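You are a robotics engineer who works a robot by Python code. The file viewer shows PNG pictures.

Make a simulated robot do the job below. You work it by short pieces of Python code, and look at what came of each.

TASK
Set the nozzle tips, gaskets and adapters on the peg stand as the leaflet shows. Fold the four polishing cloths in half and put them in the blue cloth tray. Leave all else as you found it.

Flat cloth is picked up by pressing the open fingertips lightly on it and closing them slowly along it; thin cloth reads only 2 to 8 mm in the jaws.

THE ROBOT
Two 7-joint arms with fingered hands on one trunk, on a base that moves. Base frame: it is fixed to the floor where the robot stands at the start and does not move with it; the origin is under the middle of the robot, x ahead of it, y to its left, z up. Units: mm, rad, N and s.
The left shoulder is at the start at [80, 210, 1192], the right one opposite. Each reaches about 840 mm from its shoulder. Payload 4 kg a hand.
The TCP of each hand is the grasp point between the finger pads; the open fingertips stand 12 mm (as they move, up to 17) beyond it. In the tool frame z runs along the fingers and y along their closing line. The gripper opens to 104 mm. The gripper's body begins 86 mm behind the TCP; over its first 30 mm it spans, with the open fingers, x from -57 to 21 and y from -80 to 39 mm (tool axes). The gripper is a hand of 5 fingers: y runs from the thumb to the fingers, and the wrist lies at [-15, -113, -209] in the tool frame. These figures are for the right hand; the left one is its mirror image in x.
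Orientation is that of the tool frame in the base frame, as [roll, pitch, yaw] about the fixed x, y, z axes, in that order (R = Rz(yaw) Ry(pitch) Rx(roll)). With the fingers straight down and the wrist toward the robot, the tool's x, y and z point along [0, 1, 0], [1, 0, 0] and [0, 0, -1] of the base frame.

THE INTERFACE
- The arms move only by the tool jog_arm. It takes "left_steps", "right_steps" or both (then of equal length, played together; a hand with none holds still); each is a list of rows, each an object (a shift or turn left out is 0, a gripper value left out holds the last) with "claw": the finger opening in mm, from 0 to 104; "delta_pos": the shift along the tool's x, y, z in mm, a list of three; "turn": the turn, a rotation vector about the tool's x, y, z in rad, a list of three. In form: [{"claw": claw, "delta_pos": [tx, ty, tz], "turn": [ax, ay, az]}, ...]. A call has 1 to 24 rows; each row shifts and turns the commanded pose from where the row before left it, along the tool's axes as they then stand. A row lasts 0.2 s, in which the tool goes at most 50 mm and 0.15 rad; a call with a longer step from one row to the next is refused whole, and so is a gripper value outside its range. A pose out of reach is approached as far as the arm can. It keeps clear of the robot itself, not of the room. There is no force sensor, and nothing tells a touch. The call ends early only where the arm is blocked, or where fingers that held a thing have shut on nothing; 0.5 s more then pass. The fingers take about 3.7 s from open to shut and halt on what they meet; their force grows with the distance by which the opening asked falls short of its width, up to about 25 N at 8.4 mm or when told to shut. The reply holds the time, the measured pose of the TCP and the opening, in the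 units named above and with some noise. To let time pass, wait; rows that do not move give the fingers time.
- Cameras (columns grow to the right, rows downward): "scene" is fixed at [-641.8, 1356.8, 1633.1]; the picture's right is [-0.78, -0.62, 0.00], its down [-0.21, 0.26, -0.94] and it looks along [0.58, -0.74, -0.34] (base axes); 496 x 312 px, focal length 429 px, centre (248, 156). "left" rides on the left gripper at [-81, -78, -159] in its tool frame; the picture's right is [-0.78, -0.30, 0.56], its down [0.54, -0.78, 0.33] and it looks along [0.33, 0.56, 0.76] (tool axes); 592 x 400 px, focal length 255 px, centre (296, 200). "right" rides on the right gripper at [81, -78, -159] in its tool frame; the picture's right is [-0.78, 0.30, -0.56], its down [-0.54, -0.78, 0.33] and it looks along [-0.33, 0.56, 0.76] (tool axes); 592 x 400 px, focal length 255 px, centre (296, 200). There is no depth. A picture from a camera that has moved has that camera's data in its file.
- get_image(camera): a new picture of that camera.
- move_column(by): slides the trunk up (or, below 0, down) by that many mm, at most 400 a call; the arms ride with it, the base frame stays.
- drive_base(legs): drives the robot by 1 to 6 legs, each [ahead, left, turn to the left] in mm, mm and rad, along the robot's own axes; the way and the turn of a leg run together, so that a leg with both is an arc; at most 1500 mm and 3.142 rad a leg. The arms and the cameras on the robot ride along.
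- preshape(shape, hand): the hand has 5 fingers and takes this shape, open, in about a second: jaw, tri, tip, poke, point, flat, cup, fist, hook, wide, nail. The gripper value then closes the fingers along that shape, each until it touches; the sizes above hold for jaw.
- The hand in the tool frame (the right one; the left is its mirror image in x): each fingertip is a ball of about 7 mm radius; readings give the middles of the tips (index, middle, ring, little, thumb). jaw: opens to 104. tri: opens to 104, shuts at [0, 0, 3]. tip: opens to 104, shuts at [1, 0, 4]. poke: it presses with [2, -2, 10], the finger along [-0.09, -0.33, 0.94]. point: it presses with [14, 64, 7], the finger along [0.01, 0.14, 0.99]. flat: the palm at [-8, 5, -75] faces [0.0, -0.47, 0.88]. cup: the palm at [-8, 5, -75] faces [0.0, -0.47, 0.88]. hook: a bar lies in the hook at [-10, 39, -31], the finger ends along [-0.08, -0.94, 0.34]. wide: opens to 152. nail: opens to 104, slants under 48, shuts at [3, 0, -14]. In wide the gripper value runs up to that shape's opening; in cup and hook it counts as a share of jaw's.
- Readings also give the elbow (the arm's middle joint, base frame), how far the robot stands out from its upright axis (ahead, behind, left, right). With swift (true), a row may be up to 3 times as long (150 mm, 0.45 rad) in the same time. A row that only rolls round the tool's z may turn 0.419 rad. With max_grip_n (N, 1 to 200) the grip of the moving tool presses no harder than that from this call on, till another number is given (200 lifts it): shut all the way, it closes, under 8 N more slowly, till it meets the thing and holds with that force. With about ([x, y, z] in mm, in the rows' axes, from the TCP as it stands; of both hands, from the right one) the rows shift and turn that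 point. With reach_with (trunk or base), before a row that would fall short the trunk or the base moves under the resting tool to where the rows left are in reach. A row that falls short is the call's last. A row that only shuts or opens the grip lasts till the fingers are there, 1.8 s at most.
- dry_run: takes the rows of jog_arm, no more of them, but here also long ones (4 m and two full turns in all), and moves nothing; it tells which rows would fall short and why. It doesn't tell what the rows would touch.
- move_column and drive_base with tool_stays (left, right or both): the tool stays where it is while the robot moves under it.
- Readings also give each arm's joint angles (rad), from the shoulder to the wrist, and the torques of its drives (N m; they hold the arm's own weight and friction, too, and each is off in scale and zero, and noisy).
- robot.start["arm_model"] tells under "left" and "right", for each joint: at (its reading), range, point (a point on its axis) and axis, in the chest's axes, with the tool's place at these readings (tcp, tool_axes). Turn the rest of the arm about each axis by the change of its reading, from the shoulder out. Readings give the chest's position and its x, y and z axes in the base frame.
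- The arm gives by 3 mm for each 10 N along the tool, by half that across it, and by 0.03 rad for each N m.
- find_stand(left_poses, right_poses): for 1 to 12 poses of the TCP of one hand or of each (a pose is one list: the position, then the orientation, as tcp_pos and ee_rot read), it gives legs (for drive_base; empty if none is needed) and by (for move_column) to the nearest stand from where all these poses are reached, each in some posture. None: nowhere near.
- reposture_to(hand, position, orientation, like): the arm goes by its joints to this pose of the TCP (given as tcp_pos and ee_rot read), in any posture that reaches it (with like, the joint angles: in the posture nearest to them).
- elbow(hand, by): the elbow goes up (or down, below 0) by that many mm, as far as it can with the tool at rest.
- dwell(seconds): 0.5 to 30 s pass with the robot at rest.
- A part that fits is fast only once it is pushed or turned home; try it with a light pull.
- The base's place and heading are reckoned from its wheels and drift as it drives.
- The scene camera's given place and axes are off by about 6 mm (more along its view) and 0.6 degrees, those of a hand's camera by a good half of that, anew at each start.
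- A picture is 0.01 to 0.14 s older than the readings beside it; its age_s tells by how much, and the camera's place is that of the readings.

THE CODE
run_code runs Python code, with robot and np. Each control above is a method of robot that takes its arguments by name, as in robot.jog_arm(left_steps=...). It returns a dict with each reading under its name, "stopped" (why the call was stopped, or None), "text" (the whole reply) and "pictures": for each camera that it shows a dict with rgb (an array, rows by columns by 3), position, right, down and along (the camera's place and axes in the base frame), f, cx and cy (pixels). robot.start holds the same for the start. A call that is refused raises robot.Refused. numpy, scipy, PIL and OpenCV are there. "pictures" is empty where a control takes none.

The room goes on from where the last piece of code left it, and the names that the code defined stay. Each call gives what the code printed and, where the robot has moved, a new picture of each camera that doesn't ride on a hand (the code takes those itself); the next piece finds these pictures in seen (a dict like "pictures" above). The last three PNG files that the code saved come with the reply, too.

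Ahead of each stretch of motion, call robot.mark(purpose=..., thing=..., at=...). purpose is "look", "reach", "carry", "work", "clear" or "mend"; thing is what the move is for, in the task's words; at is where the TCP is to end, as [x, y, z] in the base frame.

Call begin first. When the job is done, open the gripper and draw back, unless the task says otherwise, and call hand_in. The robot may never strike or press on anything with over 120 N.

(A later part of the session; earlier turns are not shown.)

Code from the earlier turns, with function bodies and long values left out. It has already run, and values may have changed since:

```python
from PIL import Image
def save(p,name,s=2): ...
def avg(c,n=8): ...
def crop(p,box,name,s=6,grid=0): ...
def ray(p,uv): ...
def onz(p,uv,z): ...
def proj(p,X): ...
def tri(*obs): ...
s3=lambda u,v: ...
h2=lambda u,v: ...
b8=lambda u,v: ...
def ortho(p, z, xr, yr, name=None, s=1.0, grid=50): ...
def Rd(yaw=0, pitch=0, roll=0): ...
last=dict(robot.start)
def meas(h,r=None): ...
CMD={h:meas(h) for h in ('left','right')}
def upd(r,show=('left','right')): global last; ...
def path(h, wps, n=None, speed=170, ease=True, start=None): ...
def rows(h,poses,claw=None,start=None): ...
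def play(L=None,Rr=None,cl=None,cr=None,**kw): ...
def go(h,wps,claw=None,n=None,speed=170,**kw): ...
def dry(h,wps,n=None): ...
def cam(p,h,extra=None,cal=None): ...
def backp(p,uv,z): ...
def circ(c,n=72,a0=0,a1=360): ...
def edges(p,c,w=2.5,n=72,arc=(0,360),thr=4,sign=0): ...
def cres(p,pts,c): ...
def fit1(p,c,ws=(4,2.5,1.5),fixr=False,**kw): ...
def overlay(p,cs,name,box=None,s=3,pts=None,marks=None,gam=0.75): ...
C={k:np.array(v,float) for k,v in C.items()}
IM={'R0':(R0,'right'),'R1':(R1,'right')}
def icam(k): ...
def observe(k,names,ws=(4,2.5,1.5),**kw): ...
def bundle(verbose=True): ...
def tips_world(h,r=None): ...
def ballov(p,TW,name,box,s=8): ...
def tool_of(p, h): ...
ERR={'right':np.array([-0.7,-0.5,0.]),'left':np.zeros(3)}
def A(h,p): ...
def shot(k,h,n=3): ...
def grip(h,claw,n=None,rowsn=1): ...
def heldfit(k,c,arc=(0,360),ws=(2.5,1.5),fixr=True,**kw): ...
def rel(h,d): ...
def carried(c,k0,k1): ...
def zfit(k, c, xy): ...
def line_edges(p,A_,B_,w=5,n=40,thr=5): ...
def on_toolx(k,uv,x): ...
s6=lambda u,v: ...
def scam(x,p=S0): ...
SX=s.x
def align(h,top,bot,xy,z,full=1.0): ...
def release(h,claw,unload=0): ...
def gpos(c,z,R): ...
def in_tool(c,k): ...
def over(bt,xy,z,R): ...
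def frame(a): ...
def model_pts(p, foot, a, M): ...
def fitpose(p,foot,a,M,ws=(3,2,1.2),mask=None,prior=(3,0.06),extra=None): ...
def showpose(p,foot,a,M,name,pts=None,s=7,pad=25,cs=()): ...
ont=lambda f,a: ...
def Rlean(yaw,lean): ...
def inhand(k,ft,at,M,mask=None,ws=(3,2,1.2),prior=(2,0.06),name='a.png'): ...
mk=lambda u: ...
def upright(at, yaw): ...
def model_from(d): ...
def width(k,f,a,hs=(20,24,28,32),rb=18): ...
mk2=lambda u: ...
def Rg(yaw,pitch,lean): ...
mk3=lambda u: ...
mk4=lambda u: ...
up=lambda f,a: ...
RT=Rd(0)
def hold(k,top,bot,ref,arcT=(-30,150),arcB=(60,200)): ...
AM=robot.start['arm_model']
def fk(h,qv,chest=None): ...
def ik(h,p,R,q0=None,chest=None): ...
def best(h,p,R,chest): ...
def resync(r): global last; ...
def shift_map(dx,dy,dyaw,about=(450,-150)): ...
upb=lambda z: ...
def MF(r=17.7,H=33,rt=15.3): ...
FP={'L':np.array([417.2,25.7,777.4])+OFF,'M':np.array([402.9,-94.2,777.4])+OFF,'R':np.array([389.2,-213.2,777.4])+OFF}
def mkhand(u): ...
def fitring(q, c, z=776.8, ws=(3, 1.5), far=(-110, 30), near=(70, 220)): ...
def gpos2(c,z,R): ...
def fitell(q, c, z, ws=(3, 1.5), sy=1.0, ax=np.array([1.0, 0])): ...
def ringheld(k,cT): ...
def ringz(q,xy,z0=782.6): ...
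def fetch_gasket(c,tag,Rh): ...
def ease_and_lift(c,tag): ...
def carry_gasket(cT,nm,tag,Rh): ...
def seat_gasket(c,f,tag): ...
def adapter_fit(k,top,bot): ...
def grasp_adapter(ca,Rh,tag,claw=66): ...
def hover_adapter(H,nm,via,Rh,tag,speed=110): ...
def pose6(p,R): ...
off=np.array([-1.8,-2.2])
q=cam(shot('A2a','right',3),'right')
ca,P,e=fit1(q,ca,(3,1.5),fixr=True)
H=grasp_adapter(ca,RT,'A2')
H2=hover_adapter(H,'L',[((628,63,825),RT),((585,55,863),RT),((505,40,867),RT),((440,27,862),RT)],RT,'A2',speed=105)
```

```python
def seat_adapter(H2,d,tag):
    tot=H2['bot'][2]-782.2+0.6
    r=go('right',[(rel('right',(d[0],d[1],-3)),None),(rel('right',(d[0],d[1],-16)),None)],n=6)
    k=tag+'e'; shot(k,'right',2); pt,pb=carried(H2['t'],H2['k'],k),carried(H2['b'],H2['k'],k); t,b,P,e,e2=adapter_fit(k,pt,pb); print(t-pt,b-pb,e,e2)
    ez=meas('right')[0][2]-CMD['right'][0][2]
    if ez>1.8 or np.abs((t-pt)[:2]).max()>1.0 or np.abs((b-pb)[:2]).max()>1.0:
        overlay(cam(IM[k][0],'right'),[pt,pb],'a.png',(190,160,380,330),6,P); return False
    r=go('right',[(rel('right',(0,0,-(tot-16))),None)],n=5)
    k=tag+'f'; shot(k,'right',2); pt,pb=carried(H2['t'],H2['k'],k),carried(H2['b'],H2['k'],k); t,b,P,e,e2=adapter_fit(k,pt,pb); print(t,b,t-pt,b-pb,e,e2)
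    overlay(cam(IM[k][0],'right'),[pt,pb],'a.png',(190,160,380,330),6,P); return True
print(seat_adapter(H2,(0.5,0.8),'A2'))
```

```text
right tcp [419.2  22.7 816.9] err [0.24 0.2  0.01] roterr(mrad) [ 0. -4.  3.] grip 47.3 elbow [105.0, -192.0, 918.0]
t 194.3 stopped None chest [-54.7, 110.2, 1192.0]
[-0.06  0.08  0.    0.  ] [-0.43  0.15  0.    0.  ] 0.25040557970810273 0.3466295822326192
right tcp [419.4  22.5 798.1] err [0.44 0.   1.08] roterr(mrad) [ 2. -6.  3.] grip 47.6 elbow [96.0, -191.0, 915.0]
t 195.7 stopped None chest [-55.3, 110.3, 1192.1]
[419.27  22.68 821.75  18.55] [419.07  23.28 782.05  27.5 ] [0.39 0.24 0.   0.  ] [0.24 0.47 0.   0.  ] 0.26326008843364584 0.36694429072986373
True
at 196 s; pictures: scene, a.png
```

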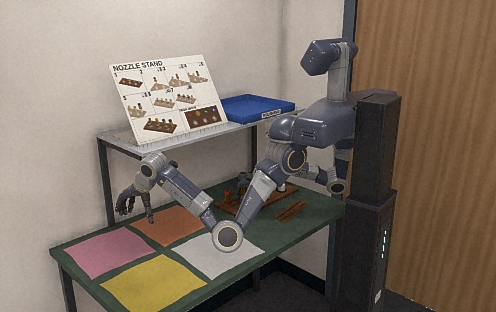

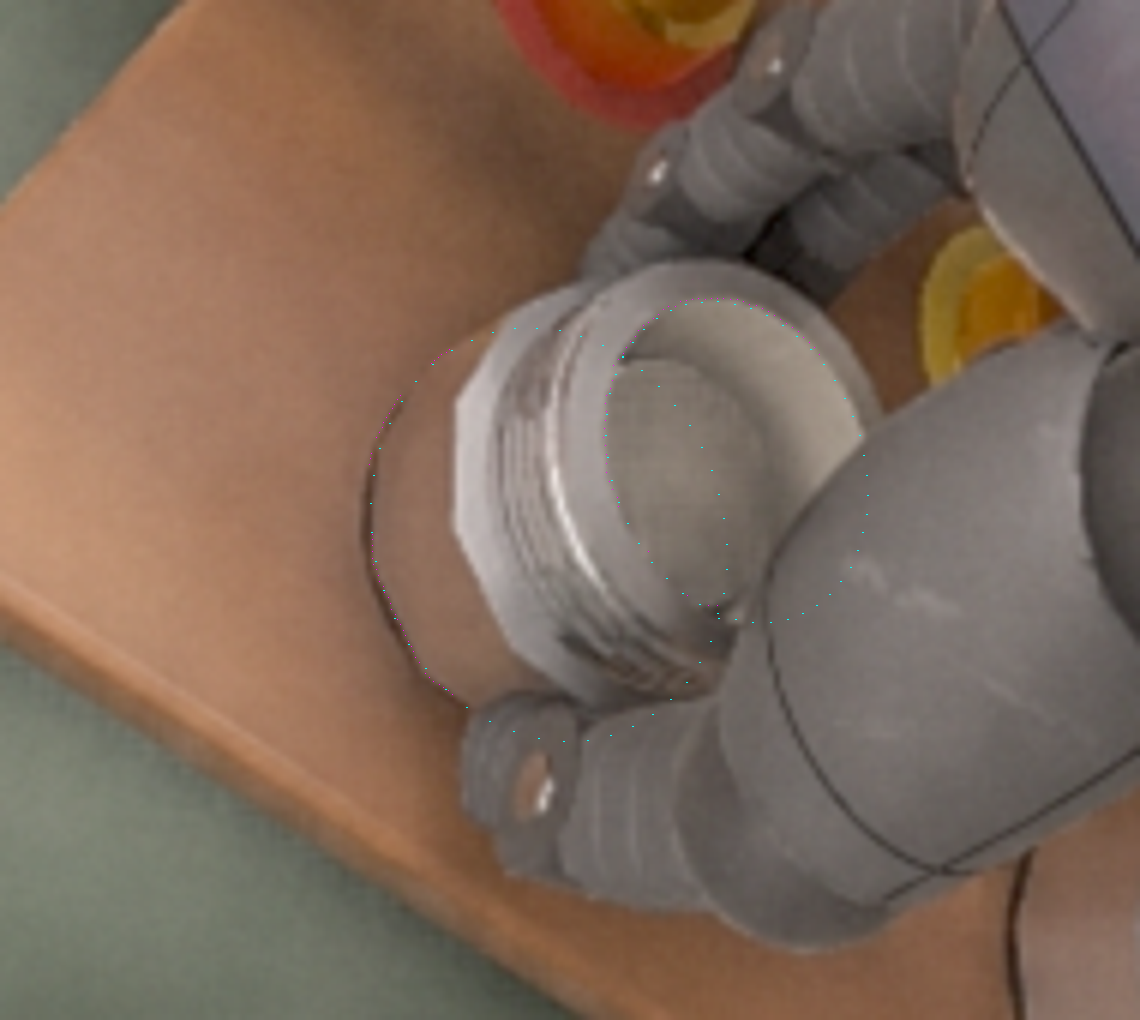

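```python
robot.mark(purpose='clear',thing='adapter',at=[419,23,850])
r=release('right',63)
robot.mark(purpose='reach',thing='adapter',at=[636,-231,776])
Rh=Rd(-6)
r=go('right',[(rel('right',(0,0,40)),RT),((436,12,868),RT),((500,-42,873),RT),((570,-135,866),Rd(-3)),((622,-215,842),Rh),((631,-230,820),Rh)],speed=170)
ERR['right']=meas('right')[0]-CMD['right'][0]
q=cam(shot('A3a','right',4),'right'); ca,P,e=fit1(q,[636,-231,799.7,18.55],(6,3,1.5),fixr=True); print(ca,e,len(P))
overlay(q,[ca,np.r_[ca[:2],760,27.5]],'a.png',(150,100,420,370),4,P,marks=[[724+0.1*y,y,760] for y in range(-320,-100,20)])
```

```text
right tcp [419.5  22.5 796.8] err [ 0.54  0.   -0.22] roterr(mrad) [ 2. -4.  3.] grip 63.2 elbow [96.0, -191.0, 915.0]
t 197.2 stopped None chest [-54.9, 110.2, 1192.0]
right tcp [ 631.4 -230.4  819.7] err [ 0.4 -0.4 -0.3] roterr(mrad) [4. 1. 4.] grip 63.2 elbow [215.0, -251.0, 1016.0]
t 200.7 stopped None chest [-54.1, 109.5, 1192.8]
[ 639.82 -233.75  799.7    18.55] 0.1984925063743539 72
at 201 s; pictures: scene, a.png
```

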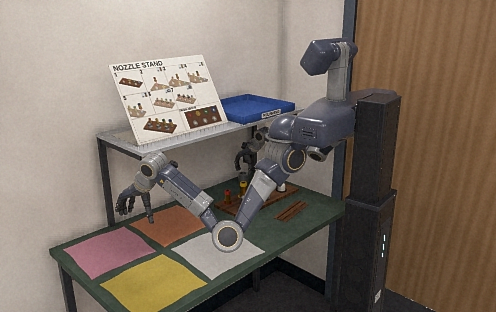

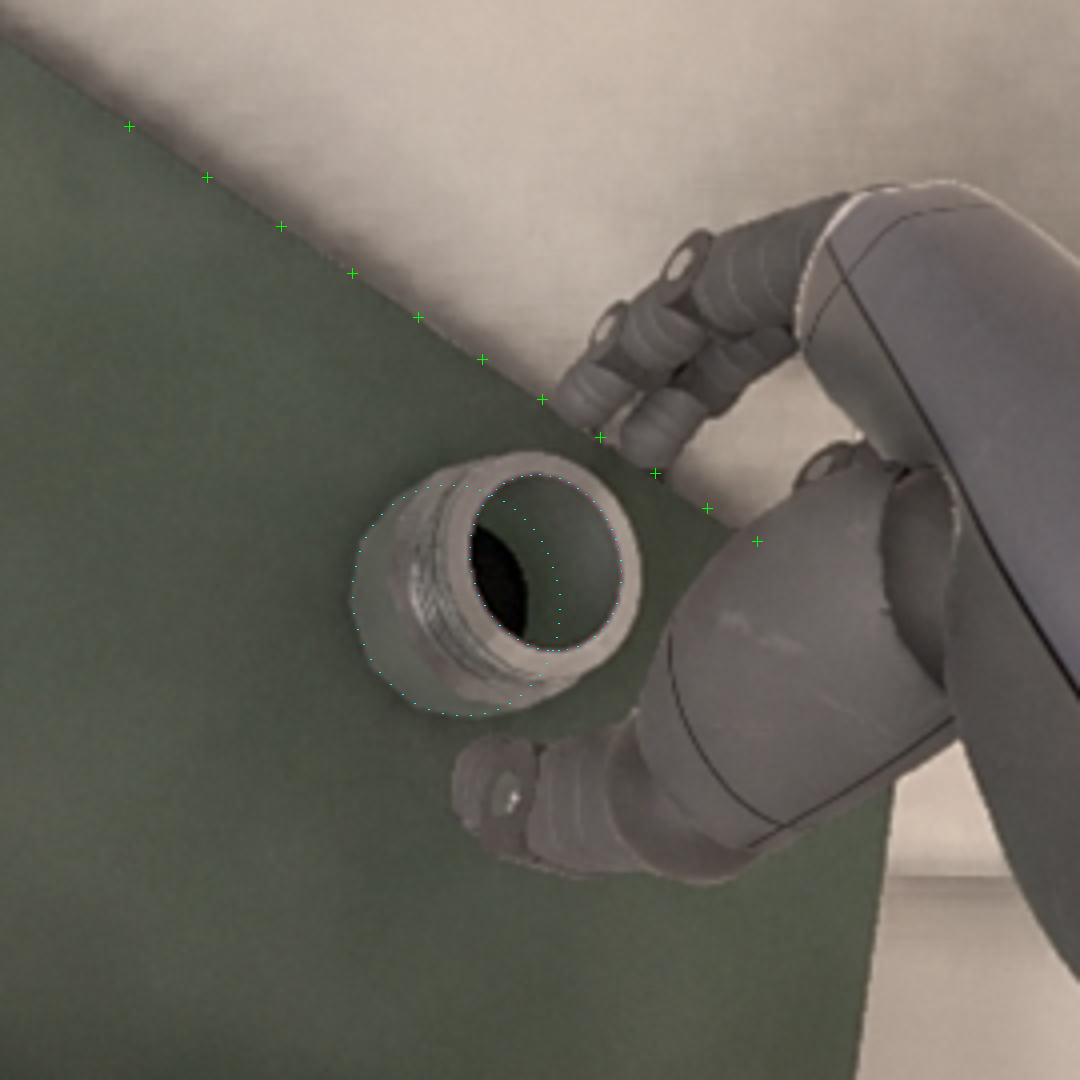

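```python
g=np.r_[ca[:2],772.5]-Rh@np.array([0,0.6,3.7])
r=go('right',[(A('right',g+[0,0,38]),Rh)],n=3)
e=meas('right')[0]-CMD['right'][0]-ERR['right']; print(e)
if e[0]>-1.0:
    H=grasp_adapter(ca,Rh,'A3',claw=63); print(H)
```

```text
right tcp [ 639.6 -232.8  814.5] err [0.78 0.48 0.  ] roterr(mrad) [4. 1. 4.] grip 63.2 elbow [222.0, -246.0, 1021.0]
t 201.7 stopped None chest [-54.0, 109.5, 1192.8]
[0.38 0.88 0.3 ]
right tcp [ 638.8 -233.3  775.5] err [-0.02 -0.02 -1.  ] roterr(mrad) [4. 3. 4.] grip 63.2 elbow [223.0, -236.0, 1013.0]
t 203.0 stopped None chest [-54.0, 109.6, 1192.8]
[ 639.99 -233.55  799.7    18.55] [ 639.8  -233.59  760.     27.5 ] 0.20165133902642773 0.3228920685395654 [  0.01   1.19 -24.14]
right tcp [ 639.  -233.2  775.8] err [ 0.18  0.08 -0.7 ] roterr(mrad) [4. 3. 4.] grip 48.1 elbow [223.0, -236.0, 1013.0]
t 204.5 stopped None chest [-54.0, 109.5, 1192.8]
[[8.9, 30.7, 3.7], [-7.7, 30.9, 3.9], [-25.2, -7.0, -59.6], [-36.5, -8.0, -65.4], [-0.5, -33.1, 3.1]]
right tcp [ 638.8 -232.8  785.5] err [-0.02  0.48 -1.  ] roterr(mrad) [4. 1. 4.] grip 47.8 elbow [222.0, -238.0, 1014.0]
t 205.5 stopped None chest [-53.9, 109.5, 1192.8]
[[8.9, 30.7, 3.7], [-7.7, 30.9, 3.9], [-25.6, -4.8, -65.3], [-36.7, -6.0, -69.5], [-0.5, -33.1, 3.1]]
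top d [-1.07 -0.67] bottom d [-1.14  0.02] 0.23787207016579062 0.30152291189327707
{'t': array([ 638.89, -233.7 ,  809.82,   18.55]), 'b': array([ 638.66, -233.05,  770.12,   27.5 ]), 'k': 'A3c', 'bias': array([-0.06, -0.18,  0.  ])}
at 206 s; pictures: scene, a.png
```

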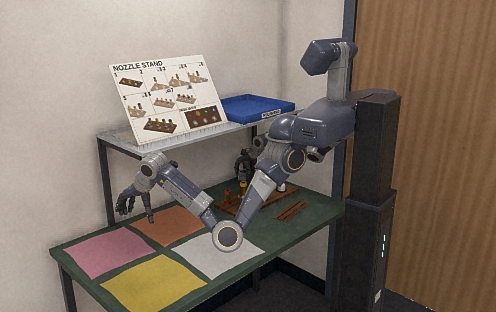

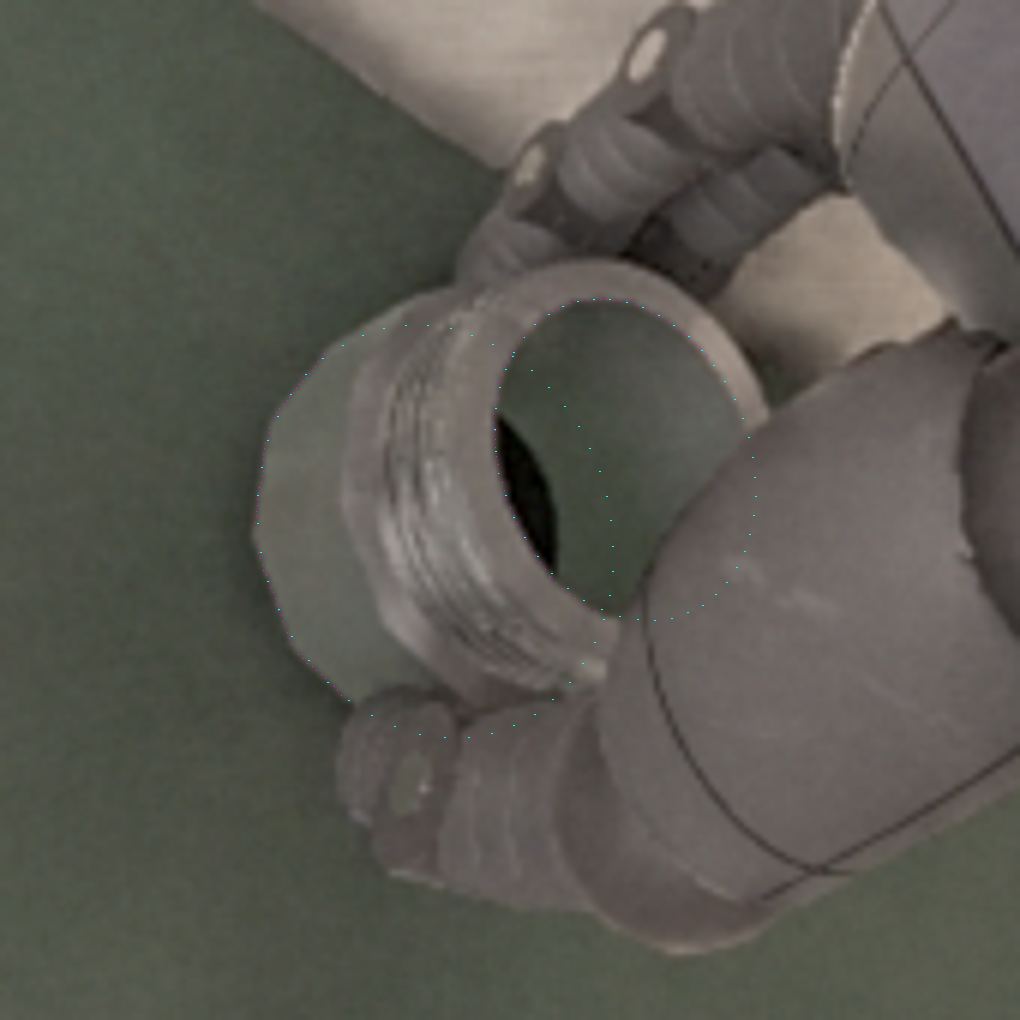

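```python
ERR['right']=np.array([0.2,0.3,-0.2])
H2=hover_adapter(H,'R',[((628,-230,825),Rh),((585,-218,872),Rd(-4)),((530,-206,882),Rd(-2)),((470,-203,882),RT),((415,-210,878),RT),((394,-215,858),RT)],RT,'A3',speed=105); print(H2)
```

```text
right tcp [ 390.2 -215.5  832.1] err [ 0.4   0.54 -0.66] roterr(mrad) [ 0. -2.  3.] grip 47.6 elbow [11.0, -188.0, 904.0]
t 209.4 stopped None chest [-55.1, 109.7, 1191.9]
[[8.9, 30.7, 3.7], [-7.7, 30.9, 3.9], [-25.6, -4.8, -65.3], [-36.7, -6.0, -69.5], [-0.5, -33.1, 3.1]]
top [ 390.39 -216.19  856.42   18.55] d [0.03 0.04] bottom [ 390.16 -215.81  816.71   27.5 ] d [-0.05 -0.08] 0.19974789925561584 0.37074970988501094
gasket outline [ 391.66 -215.6   777.4    25.9 ] 0.1404101297644399 peg [ 390.18 -215.96  777.4 ] foot [ 390.35 -215.75  816.71]
{'t': array([ 390.39, -216.19,  856.42,   18.55]), 'b': array([ 390.16, -215.81,  816.71,   27.5 ]), 'k': 'A3d', 'bias': array([-0.06, -0.18,  0.  ]), 'bot': array([ 390.35, -215.75,  816.71]), 'g': array([ 391.66, -215.6 ,  777.4 ,   25.9 ])}
at 209 s; pictures: scene, a.png
```

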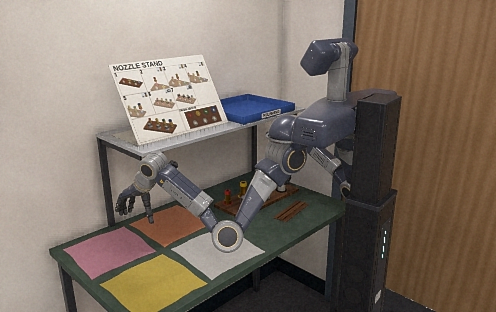

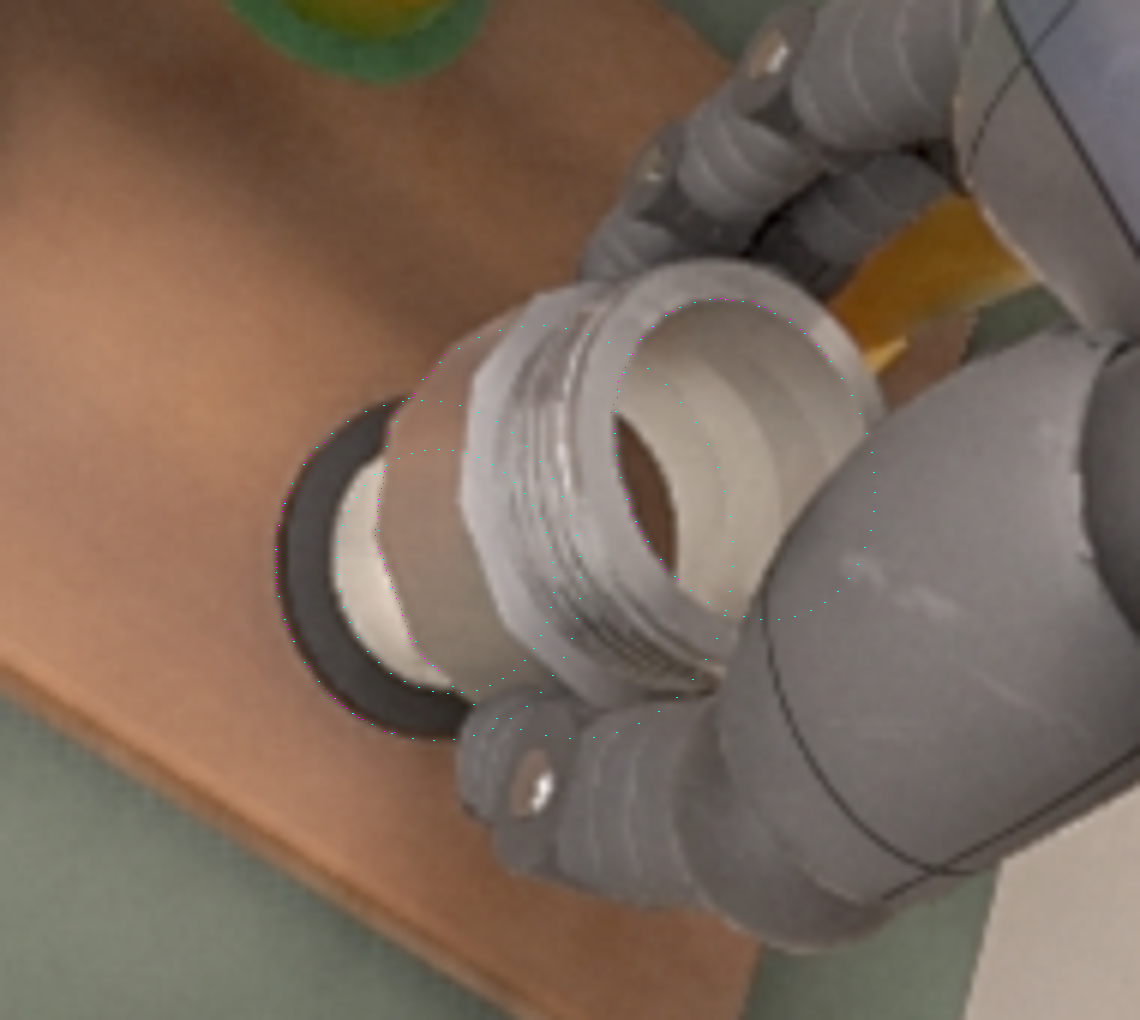

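```python
print(seat_adapter(H2,(1.05,0.3),'A3'))
```

```text
right tcp [ 391.  -214.6  816.1] err [ 0.15  1.14 -0.66] roterr(mrad) [ 0. -2.  3.] grip 47.6 elbow [8.0, -174.0, 901.0]
t 210.8 stopped None chest [-55.1, 109.6, 1191.9]
[-0.07  0.1   0.    0.  ] [-0.13  0.12  0.    0.  ] 0.2779233195329745 0.3238584384355956
right tcp [ 391.4 -215.   798.1] err [0.55 0.74 0.45] roterr(mrad) [-2. -2.  3.] grip 47.8 elbow [4.0, -163.0, 899.0]
t 212.1 stopped None chest [-55.1, 109.7, 1192.4]
[ 391.76 -215.25  822.2    18.55] [ 391.53 -215.53  782.49   27.5 ] [0.21 0.49 0.   0.  ] [ 0.17 -0.15  0.    0.  ] 0.2955216357575842 0.32995062832501637
True
at 212 s; pictures: scene, a.png
```

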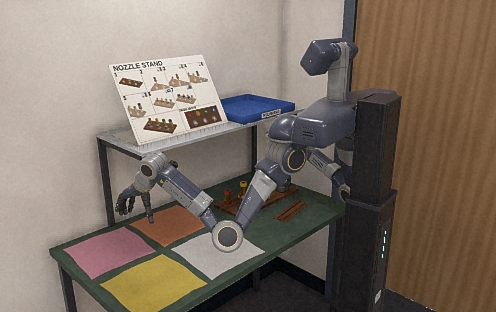

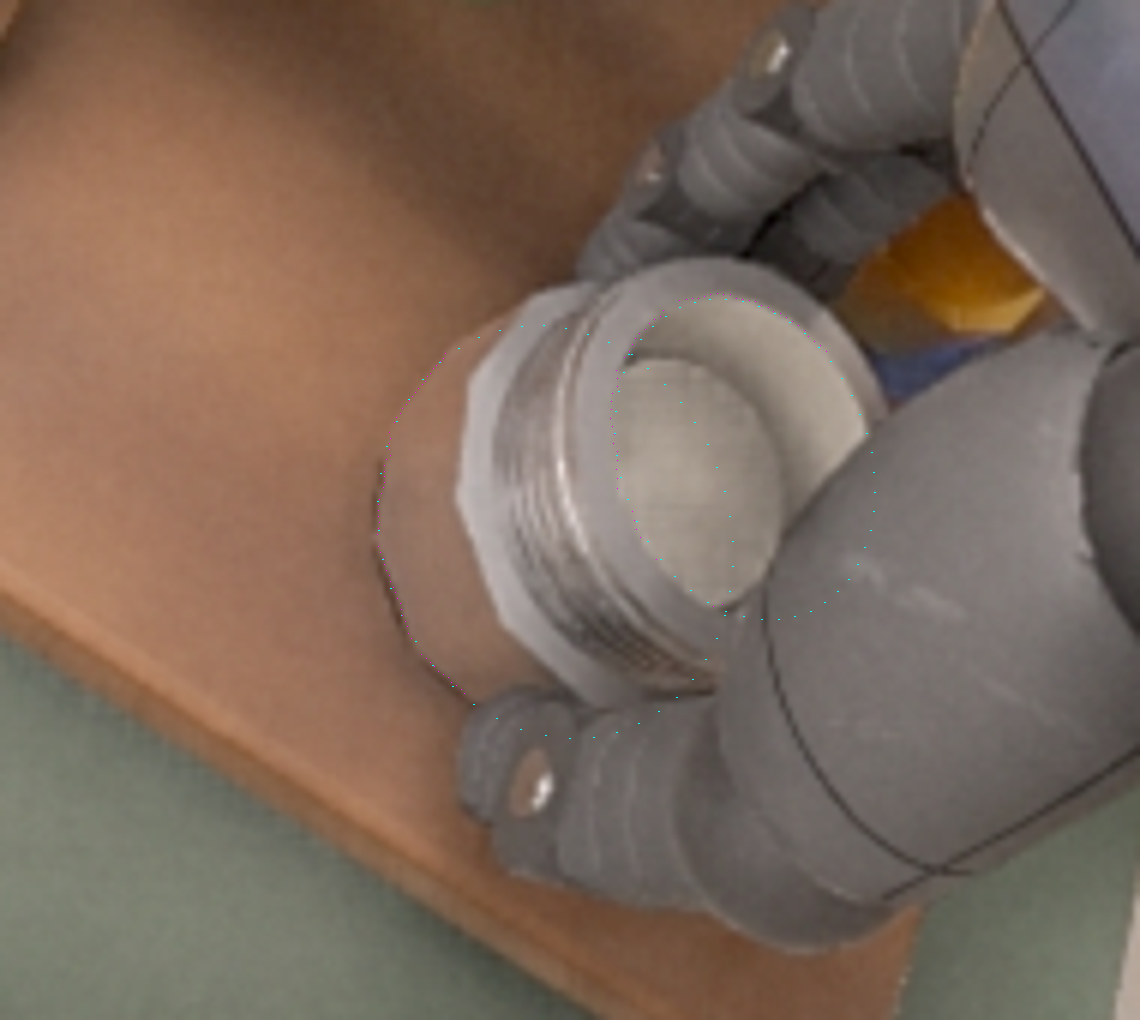

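```python
robot.mark(purpose='clear',thing='adapter',at=[375,-200,895])
r=release('right',63)
r=go('right',[(rel('right',(0,0,45)),RT),((375,-200,895),RT)],speed=160)
print(r['text'])
save(shot('standDone','right',4),'a.png',2)
s=avg('scene',12); IM['scene2']=(s,'scene'); 
Image.fromarray(s['rgb']).crop((90,40,330,180)).resize((1440,840),Image.LANCZOS).save('b.png')
```

```text
right tcp [ 391.6 -215.2  797.7] err [0.75 0.54 0.05] roterr(mrad) [ 0. -2.  3.] grip 62.1 elbow [4.0, -163.0, 899.0]
t 213.6 stopped None chest [-55.2, 109.8, 1192.4]
right tcp [ 375.  -199.3  894.8] err [ 0.   0.7 -0.2] roterr(mrad) [ 0. -2.  2.] grip 62.3 elbow [24.0, -223.0, 918.0]
t 215.2 stopped None chest [-55.1, 109.6, 1192.0]
time_s: 215.2
left_tcp_pos: [418.1, 586.0, 968.5]
left_ee_rot: [-3.14, 0.002, 1.573]
left_grip_width: 103.8
left_shape: jaw
left_fingertips: [[-6.0, 58.0, 2.8], [10.9, 59.4, 3.8], [27.7, 59.6, -0.2], [43.2, 56.8, -18.7], [0.0, -59.2, 2.7]]
left_joint angles: [1.216, 0.86, -0.637, 1.564, 0.826, -1.609, -0.295]
left_joint torques: [0.46, 11.37, 3.94, 4.23, 0.13, 0.87, 0.0]
left_elbow: [86.0, 527.0, 984.0]
right_tcp_pos: [375.0, -199.3, 894.8]
right_ee_rot: [3.14, 0.0, 1.573]
right_grip_width: 62.3
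right_shape: tri
right_fingertips: [[8.3, 37.8, 3.9], [-7.7, 39.0, 3.0], [-24.6, -7.4, -54.9], [-36.4, -8.5, -61.6], [-0.3, -40.2, 3.2]]
right_joint angles: [1.417, 0.443, -1.147, 2.053, 0.503, -1.534, -0.007]
right_joint torques: [-0.26, 4.01, 2.53, 2.73, 0.01, 0.48, 0.05]
right_elbow: [24.0, -223.0, 918.0]
right joints allow a turn about the tool's z of: [1.047, -3.491]
trunk travel left (down, up): [-567.0, 273.0]
robot x, y, heading: [-56.2, 112.4, 0.005]
stands out: [550.0, 270.0, 540.0, 400.0]
chest position: [-55.1, 109.6, 1192.0]
chest axes: [[1.0, 0.002, -0.0019], [-0.002, 1.0, -0.0005], [0.0019, 0.0005, 1.0]]
at 215 s; pictures: scene, a.png, b.png
```

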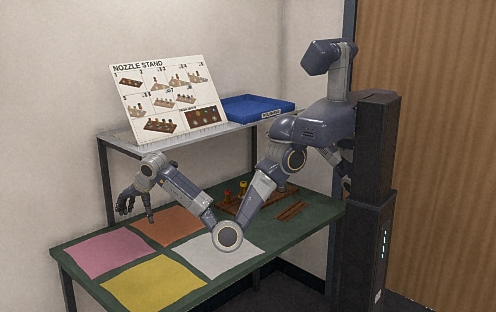

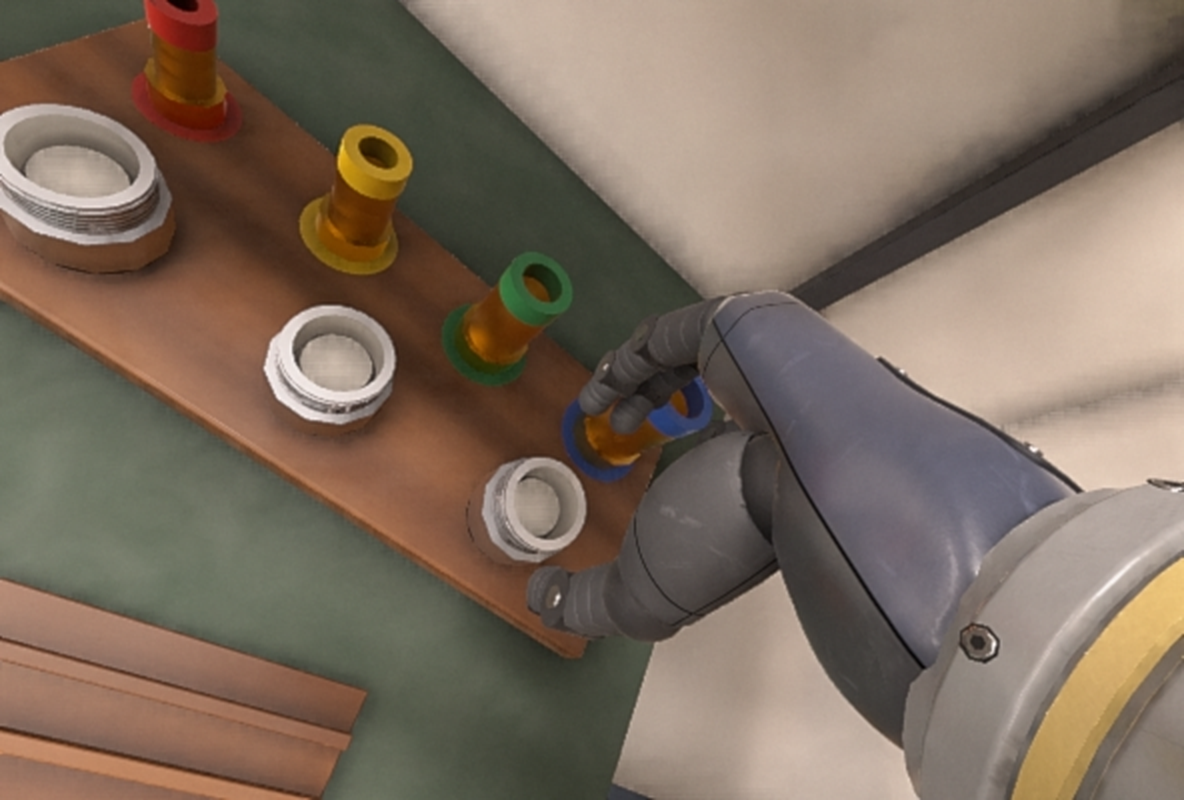

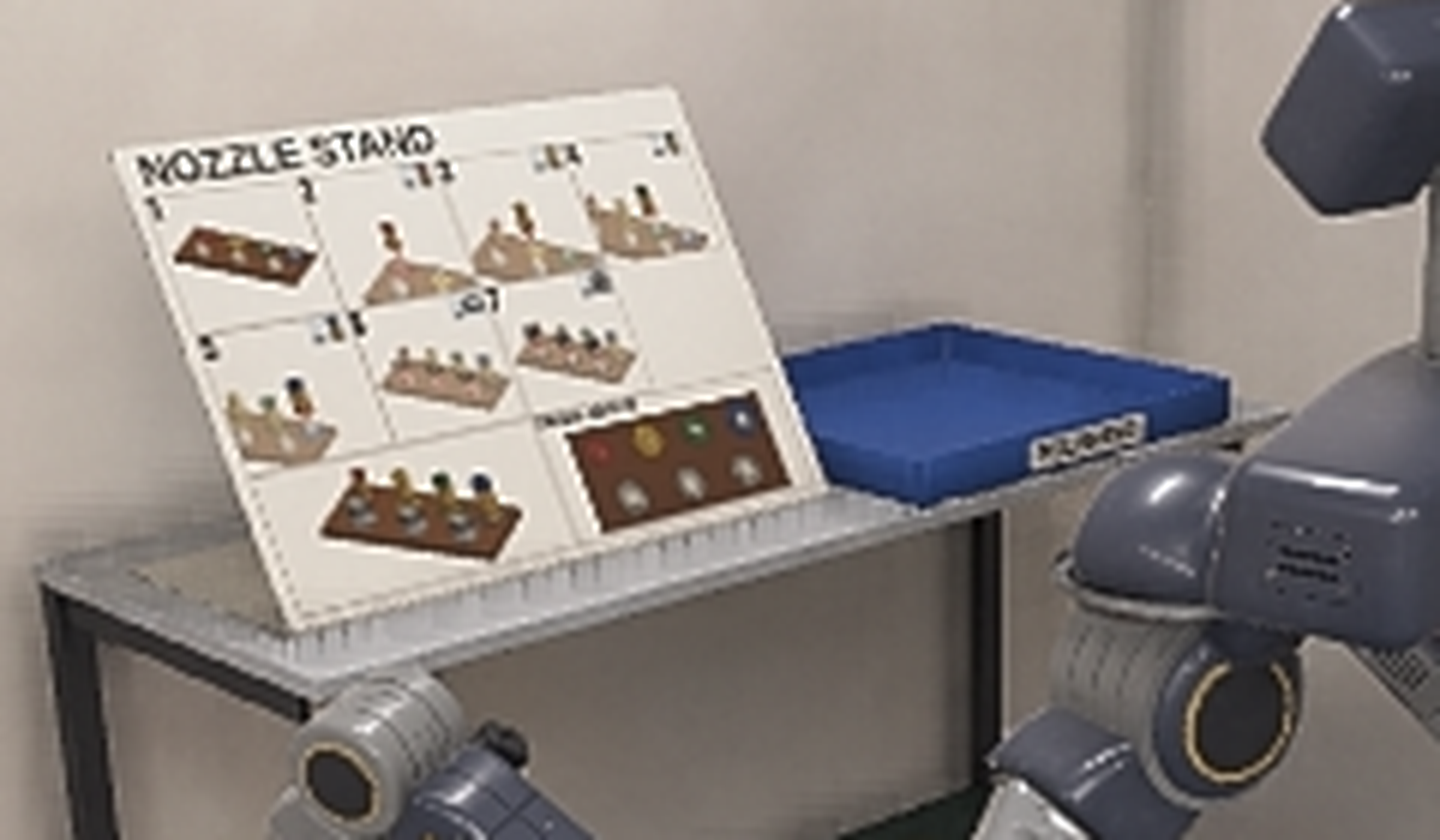

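```python
sc=scam(SX,s)
U=lambda X,Y:np.array([90+(X+.5)/6-.5,40+(Y+.5)/6-.5])
for nm,(X,Y),zs in [('FLb',(921,508),[1161]),('FLt',(921,467),[1190,1195]),('FRb',(1228,420),[1161]),('FRt',(1228,377),[1190,1195]),('RRt',(947,323),[1190,1195]),('leafBL',(288,630),[1161]),('leafBR',(828,487),[1161]),('leafTL',(112,152),[1400,1420]),('leafTR',(676,88),[1400,1420]),('shelfFR',(1290,412),[1161]),('shelfRL',(38,568),[1161])]:
    print(nm,[backp(sc,U(X,Y),z).round(0) for z in zs])
ortho(sc,761,(100,820),(120,820),'a.png',1.4)
```

```text
FLb [array([[ 398.,   62., 1161.]])]
FLt [array([[ 396.,   64., 1190.]]), array([[ 384.,   79., 1195.]])]
FRb [array([[ 366., -270., 1161.]])]
FRt [array([[ 377., -285., 1190.]]), array([[ 365., -266., 1195.]])]
RRt [array([[ 673., -317., 1190.]]), array([[ 658., -298., 1195.]])]
leafBL [array([[ 527.,  485., 1161.]])]
leafBR [array([[ 482.,   59., 1161.]])]
leafTL [array([[ 794.,  384., 1400.]]), array([[ 667.,  471., 1420.]])]
leafTR [array([[ 744.,  -78., 1400.]]), array([[ 621.,   49., 1420.]])]
shelfFR [array([[ 342., -320., 1161.]])]
shelfRL [array([[ 750.,  501., 1161.]])]
at 215 s; pictures: a.png
```

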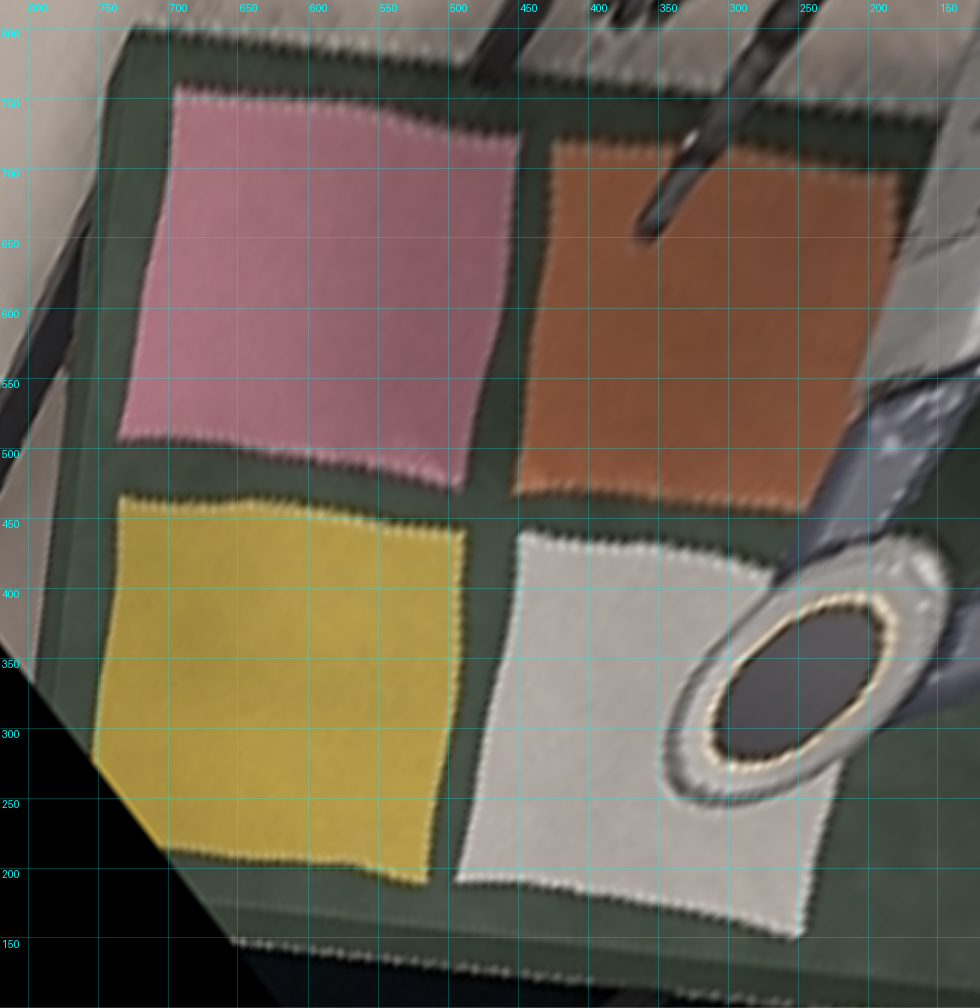

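```python
print(np.round(AM['right']['range'],2)); print(np.round(AM['left']['range'],2))
print(robot.start['text'][:1500] if 'text' in robot.start else robot.start.keys())
def RH(h,yaw,pitch,lean):
    # lean>0: wrist leans outward; pitch about the crease axis
    sg=1 if h=='right' else -1
    return Rg(yaw,pitch,sg*lean)
print(RH('right',0,0,10)[:,2],RH('left',0,0,10)[:,2])
def pair(c,yaw,half,pitch=0,lean=0):
    u=np.array([-np.sin(np.radians(yaw)),np.cos(np.radians(yaw)),0]); c=np.array(c,float)
    return {'left':(c+half*u,RH('left',yaw,pitch,lean)),'right':(c-half*u,RH('right',yaw,pitch,lean))}
def rep(nm,c,yaw,pitch,ch,lean=6):
    P=pair(c,yaw,103,pitch,lean); o=[]
    for h in P:
        e,mg,x,el=best(h,*P[h],np.array(ch,float)); o.append(f"{h[0]} e{e:.0f} m{mg:.2f} el{np.round(el).astype(int).tolist()} j6 {x[5]:.2f} j4 {x[3]:.2f}")
    print(nm,c,pitch,ch,o)
for cz in (1191,1260):
    rep('white',(297,347,772),-9.5,0,(-125,330,cz)); rep('white up',(297,347,890),-9.5,15,(-125,330,cz))
    rep('yellow',(328,622,772),-5,0,(-110,470,cz))
    rep('orange',(583,314,772),-5,0,(-40,320,cz)); rep('pink',(615,591,772),-8,0,(-10,470,cz))
for cz in (1300,1380,1460):
  for pit in (20,30):
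    rep('tray out',(320,-120,1310),-5.6,pit,(-110,0,cz))
    rep('tray hi',(600,-140,1290),-5.6,pit,(-110,0,cz)); rep('tray lo',(470,-130,1180),-5.6,pit,(-110,0,cz))
```

```text
[[-1.87  1.87]
 [-1.15  2.16]
 [-2.57  2.57]
 [ 0.03  2.57]
 [-2.86  2.86]
 [-2.01  2.01]
 [-3.    3.  ]]
[[-1.87  1.87]
 [-1.15  2.16]
 [-2.57  2.57]
 [ 0.03  2.57]
 [-2.86  2.86]
 [-2.01  2.01]
 [-3.    3.  ]]
time_s: 0.0
left_tcp_pos: [476.1, 476.1, 968.3]
left_ee_rot: [-3.14, 0.002, 1.571]
left_grip_width: 103.5
left_shape: jaw
left_fingertips: [[-6.0, 58.0, 2.8], [10.9, 59.4, 3.8], [27.7, 59.6, -0.2], [43.2, 56.8, -18.7], [0.0, -59.2, 2.7]]
left_joint angles: [1.218, 0.859, -0.637, 1.566, 0.826, -1.607, -0.295]
left_joint torques: [0.89, 11.42, 3.7, 4.22, 0.22, 0.93, -0.02]
left_elbow: [144.0, 418.0, 984.0]
right_tcp_pos: [406.8, -248.4, 968.5]
right_ee_rot: [-3.14, 0.002, 1.573]
right_grip_width: 103.8
right_shape: jaw
right_fingertips: [[6.0, 58.0, 3.6], [-11.1, 58.4, 4.5], [-28.1, 59.0, 0.1], [-42.8, 57.8, -19.6], [0.1, -59.2, 1.4]]
right_joint angles: [1.267, 0.819, -1.218, 2.264, 0.689, -1.712, 0.511]
right_joint torques: [-0.08, 4.75, 3.49, 1.39, -0.66, 0.43, 0.09]
right_elbow: [126.0, -420.0, 982.0]
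trunk travel left (down, up): [-567.0, 273.0]
robot x, y, heading: [2.1, 0.3, 0.003]
stands out: [550.0, 270.0, 540.0, 500.0]
chest position: [2.3, 0.5, 1191.9]
chest axes: [[1.0, 0.0, -0.0019], [0.0, 1.0, -0.0004], [0.0019, 0.0004, 1.0]]
[ 0.    0.17 -0.98] [ 0.   -0.17 -0.98]
white (297, 347, 772) 0 (-125, 330, 1191) ['l e0 m0.74 el[-79, 530, 892] j6 -1.16 j4 1.83', 'r e0 m0.67 el[-111, 133, 898] j6 -1.17 j4 1.90']
white up (297, 347, 890) 15 (-125, 330, 1191) ['l e0 m0.40 el[-26, 724, 955] j6 -1.09 j4 2.16', 'r e0 m0.37 el[-115, 126, 898] j6 -1.26 j4 2.20']
yellow (328, 622, 772) 0 (-110, 470, 1191) ['l e0 m0.77 el[-46, 681, 891] j6 -1.24 j4 1.77', 'r e0 m0.60 el[102, 214, 926] j6 -1.41 j4 1.58']
orange (583, 314, 772) 0 (-40, 320, 1191) ['l e0 m1.03 el[231, 629, 984] j6 -0.89 j4 1.06', 'r e0 m1.04 el[228, -9, 991] j6 -0.97 j4 1.18']
pink (615, 591, 772) 0 (-10, 470, 1191) ['l e0 m0.97 el[231, 819, 981] j6 -0.86 j4 1.01', 'r e0 m0.94 el[307, 227, 1012] j6 -1.05 j4 0.98']
white (297, 347, 772) 0 (-125, 330, 1260) ['l e0 m0.93 el[-92, 519, 964] j6 -0.92 j4 1.63', 'r e0 m0.45 el[23, -37, 1013] j6 -1.14 j4 1.69']
white up (297, 347, 890) 15 (-125, 330, 1260) ['l e0 m0.56 el[-128, 500, 973] j6 -0.93 j4 2.01', 'r e0 m0.53 el[-158, 132, 981] j6 -0.95 j4 2.03']
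yellow (328, 622, 772) 0 (-110, 470, 1260) ['l e0 m0.92 el[-54, 667, 961] j6 -1.03 j4 1.58', 'r e0 m0.79 el[84, 217, 986] j6 -1.21 j4 1.39']
orange (583, 314, 772) 0 (-40, 320, 1260) ['l e0 m0.81 el[230, 613, 1045] j6 -0.68 j4 0.85', 'r e0 m0.94 el[223, 9, 1046] j6 -0.77 j4 0.98']
pink (615, 591, 772) 0 (-10, 470, 1260) ['l e0 m0.75 el[234, 802, 1041] j6 -0.66 j4 0.79', 'r e0 m0.72 el[299, 248, 1068] j6 -0.85 j4 0.75']
tray out (320, -120, 1310) 20 (-110, 0, 1300) ['l e0 m0.02 el[262, 269, 1307] j6 -1.99 j4 1.94', 'r e0 m0.17 el[111, -473, 1274] j6 -1.84 j4 2.21']
tray hi (600, -140, 1290) 20 (-110, 0, 1300) ['l e0 m0.60 el[268, 208, 1287] j6 -1.22 j4 0.87', 'r e0 m0.69 el[212, -378, 1251] j6 -1.31 j4 1.22']
tray lo (470, -130, 1180) 20 (-110, 0, 1300) ['l e0 m0.59 el[242, 291, 1208] j6 -1.41 j4 1.61', 'r e0 m0.66 el[113, -438, 1168] j6 -1.35 j4 1.90']
tray out (320, -120, 1310) 30 (-110, 0, 1300) ['l e0 m0.02 el[263, 266, 1283] j6 -1.98 j4 2.07', 'r e0 m0.21 el[99, -476, 1246] j6 -1.76 j4 2.35']
tray hi (600, -140, 1290) 30 (-110, 0, 1300) ['l e0 m0.69 el[265, 231, 1259] j6 -1.13 j4 1.06', 'r e0 m0.82 el[195, -391, 1221] j6 -1.17 j4 1.39']
tray lo (470, -130, 1180) 30 (-110, 0, 1300) ['l e0 m0.66 el[228, 298, 1179] j6 -1.34 j4 1.71', 'r e0 m0.57 el[90, -399, 1101] j6 -1.26 j4 2.00']
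tray out (320, -120, 1310) 20 (-110, 0, 1380) ['l e0 m0.07 el[252, 275, 1308] j6 -1.94 j4 2.08', 'r e0 m0.19 el[82, -466, 1271] j6 -1.75 j4 2.38']
tray hi (600, -140, 1290) 20 (-110, 0, 1380) ['l e0 m0.77 el[261, 224, 1318] j6 -1.14 j4 0.97', 'r e0 m0.81 el[191, -384, 1279] j6 -1.20 j4 1.32']
tray lo (470, -130, 1180) 20 (-110, 0, 1380) ['l e0 m0.72 el[217, 296, 1236] j6 -1.29 j4 1.60', 'r e0 m0.67 el[75, -390, 1164] j6 -1.24 j4 1.89']
tray out (320, -120, 1310) 30 (-110, 0, 1380) ['l e0 m0.09 el[244, 273, 1280] j6 -1.91 j4 2.18', 'r e0 m0.06 el[77, -418, 1192] j6 -1.74 j4 2.50']
tray hi (600, -140, 1290) 30 (-110, 0, 1380) ['l e0 m0.85 el[253, 244, 1293] j6 -1.03 j4 1.13', 'r e0 m0.96 el[170, -392, 1250] j6 -1.04 j4 1.45']
tray lo (470, -130, 1180) 30 (-110, 0, 1380) ['l e0 m0.81 el[181, 285, 1182] j6 -1.20 j4 1.68', 'r e0 m0.61 el[37, -371, 1135] j6 -1.03 j4 1.96']
tray out (320, -120, 1310) 20 (-110, 0, 1460) ['l e0 m0.19 el[216, 287, 1310] j6 -1.81 j4 2.13', 'r e0 m0.11 el[30, -366, 1210] j6 -1.69 j4 2.45']
tray hi (600, -140, 1290) 20 (-110, 0, 1460) ['l e0 m0.91 el[249, 234, 1357] j6 -1.01 j4 1.00', 'r e0 m0.96 el[166, -405, 1345] j6 -0.99 j4 1.34']
tray lo (470, -130, 1180) 20 (-110, 0, 1460) ['l e0 m0.88 el[187, 295, 1274] j6 -1.13 j4 1.53', 'r e0 m0.75 el[31, -365, 1210] j6 -1.01 j4 1.81']
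tray out (320, -120, 1310) 30 (-110, 0, 1460) ['l e0 m0.28 el[170, 273, 1247] j6 -1.72 j4 2.19', 'r e0 m0.04 el[-30, -271, 1166] j6 -1.43 j4 2.53']
tray hi (600, -140, 1290) 30 (-110, 0, 1460) ['l e0 m1.00 el[237, 249, 1333] j6 -0.91 j4 1.12', 'r e0 m1.12 el[142, -385, 1288] j6 -0.88 j4 1.44']
tray lo (470, -130, 1180) 30 (-110, 0, 1460) ['l e0 m0.99 el[143, 284, 1228] j6 -1.01 j4 1.57', 'r e0 m0.63 el[-8, -341, 1191] j6 -0.78 j4 1.84']
at 215 s; pictures: none, as the robot has not moved
```

```python
robot.mark(purpose='reach',thing='white polishing cloth',at=[297,347,772])
r=robot.preshape(shape='tri',hand='left'); last={**last,**r}; print(r['left_fingertips'],r['left_grip_width'])
r=robot.drive_base(legs=[[-90,230,0]]); resync(r)
def both(c,yaw,half,pitch,lean):
    P=pair(c,yaw,half,pitch,lean); return P['left'],P['right']
for lean in (0,4,8):
    Lp,Rp=both((297,347,830),-9.5,103,0,lean)
    L=path('left',[Lp],12); Rr=path('right',[Rp],12)
    d=robot.dry_run(left_steps=rows('left',L,50),right_steps=rows('right',Rr,50)); print(lean,d['text'])
```

```text
[[-9.0, 57.9, 3.5], [9.1, 60.0, 3.9], [24.7, -7.8, -52.3], [35.9, -8.7, -57.0], [0.0, -59.2, 2.7]] 102.1
base [-144.6, 335.3, 0.001] stopped None L [331.9, 809.2, 968.3] [-3.14, 0.003, 1.573] R [287.9, 23.8, 895.2] [3.14, 0.002, 1.573] chest [-141.9, 333.5, 1192.0]
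0 every row is in reach
left fingertips at the last pose, as now bent (base frame): [[369.0, 429.0, 827.0], [373.0, 447.0, 826.0], [309.0, 473.0, 885.0], [310.0, 484.0, 891.0], [254.0, 458.0, 828.0]]
right fingertips at the last pose, as now bent (base frame): [[319.0, 246.0, 826.0], [318.0, 230.0, 826.0], [270.0, 221.0, 884.0], [266.0, 210.0, 890.0], [241.0, 251.0, 827.0]]
4 every row is in reach
left fingertips at the last pose, as now bent (base frame): [[369.0, 429.0, 828.0], [373.0, 446.0, 826.0], [310.0, 477.0, 884.0], [311.0, 489.0, 889.0], [254.0, 457.0, 829.0]]
right fingertips at the last pose, as now bent (base frame): [[319.0, 246.0, 826.0], [318.0, 230.0, 825.0], [269.0, 217.0, 883.0], [265.0, 206.0, 888.0], [241.0, 251.0, 827.0]]
8 every row is in reach
left fingertips at the last pose, as now bent (base frame): [[369.0, 429.0, 829.0], [372.0, 446.0, 825.0], [310.0, 481.0, 882.0], [311.0, 492.0, 886.0], [254.0, 457.0, 829.0]]
right fingertips at the last pose, as now bent (base frame): [[320.0, 246.0, 827.0], [318.0, 230.0, 824.0], [268.0, 213.0, 880.0], [264.0, 202.0, 885.0], [241.0, 251.0, 826.0]]
at 218 s; pictures: scene
```

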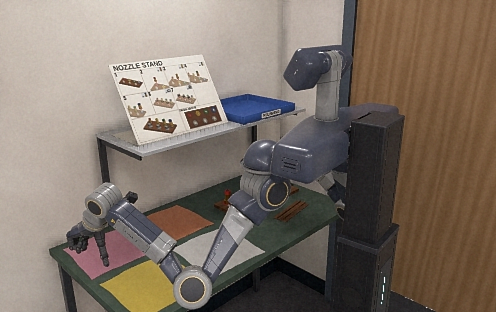

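```python
for half in (98,92,86,80,70):
    Lp,Rp=both((297,347,830),-9.5,half,0,0)
    L=path('left',[Lp],12); Rr=path('right',[Rp],12)
    d=robot.dry_run(left_steps=rows('left',L,50),right_steps=rows('right',Rr,50)); print(half,d['text'][:330].split('left fingertips')[0])
save(shot('L0','left',3),'a.png',2); save(shot('R0','right',3),'b.png',2)
s=avg('scene',6); Image.fromarray(s['rgb']).crop((50,160,200,290)).resize((1200,1040),Image.LANCZOS).save('c.png')
```

```text
98 every row is in reach

92 every row is in reach

86 every row is in reach

80 every row is in reach

70 every row is in reach
at 218 s; pictures: scene, a.png, b.png, c.png
```

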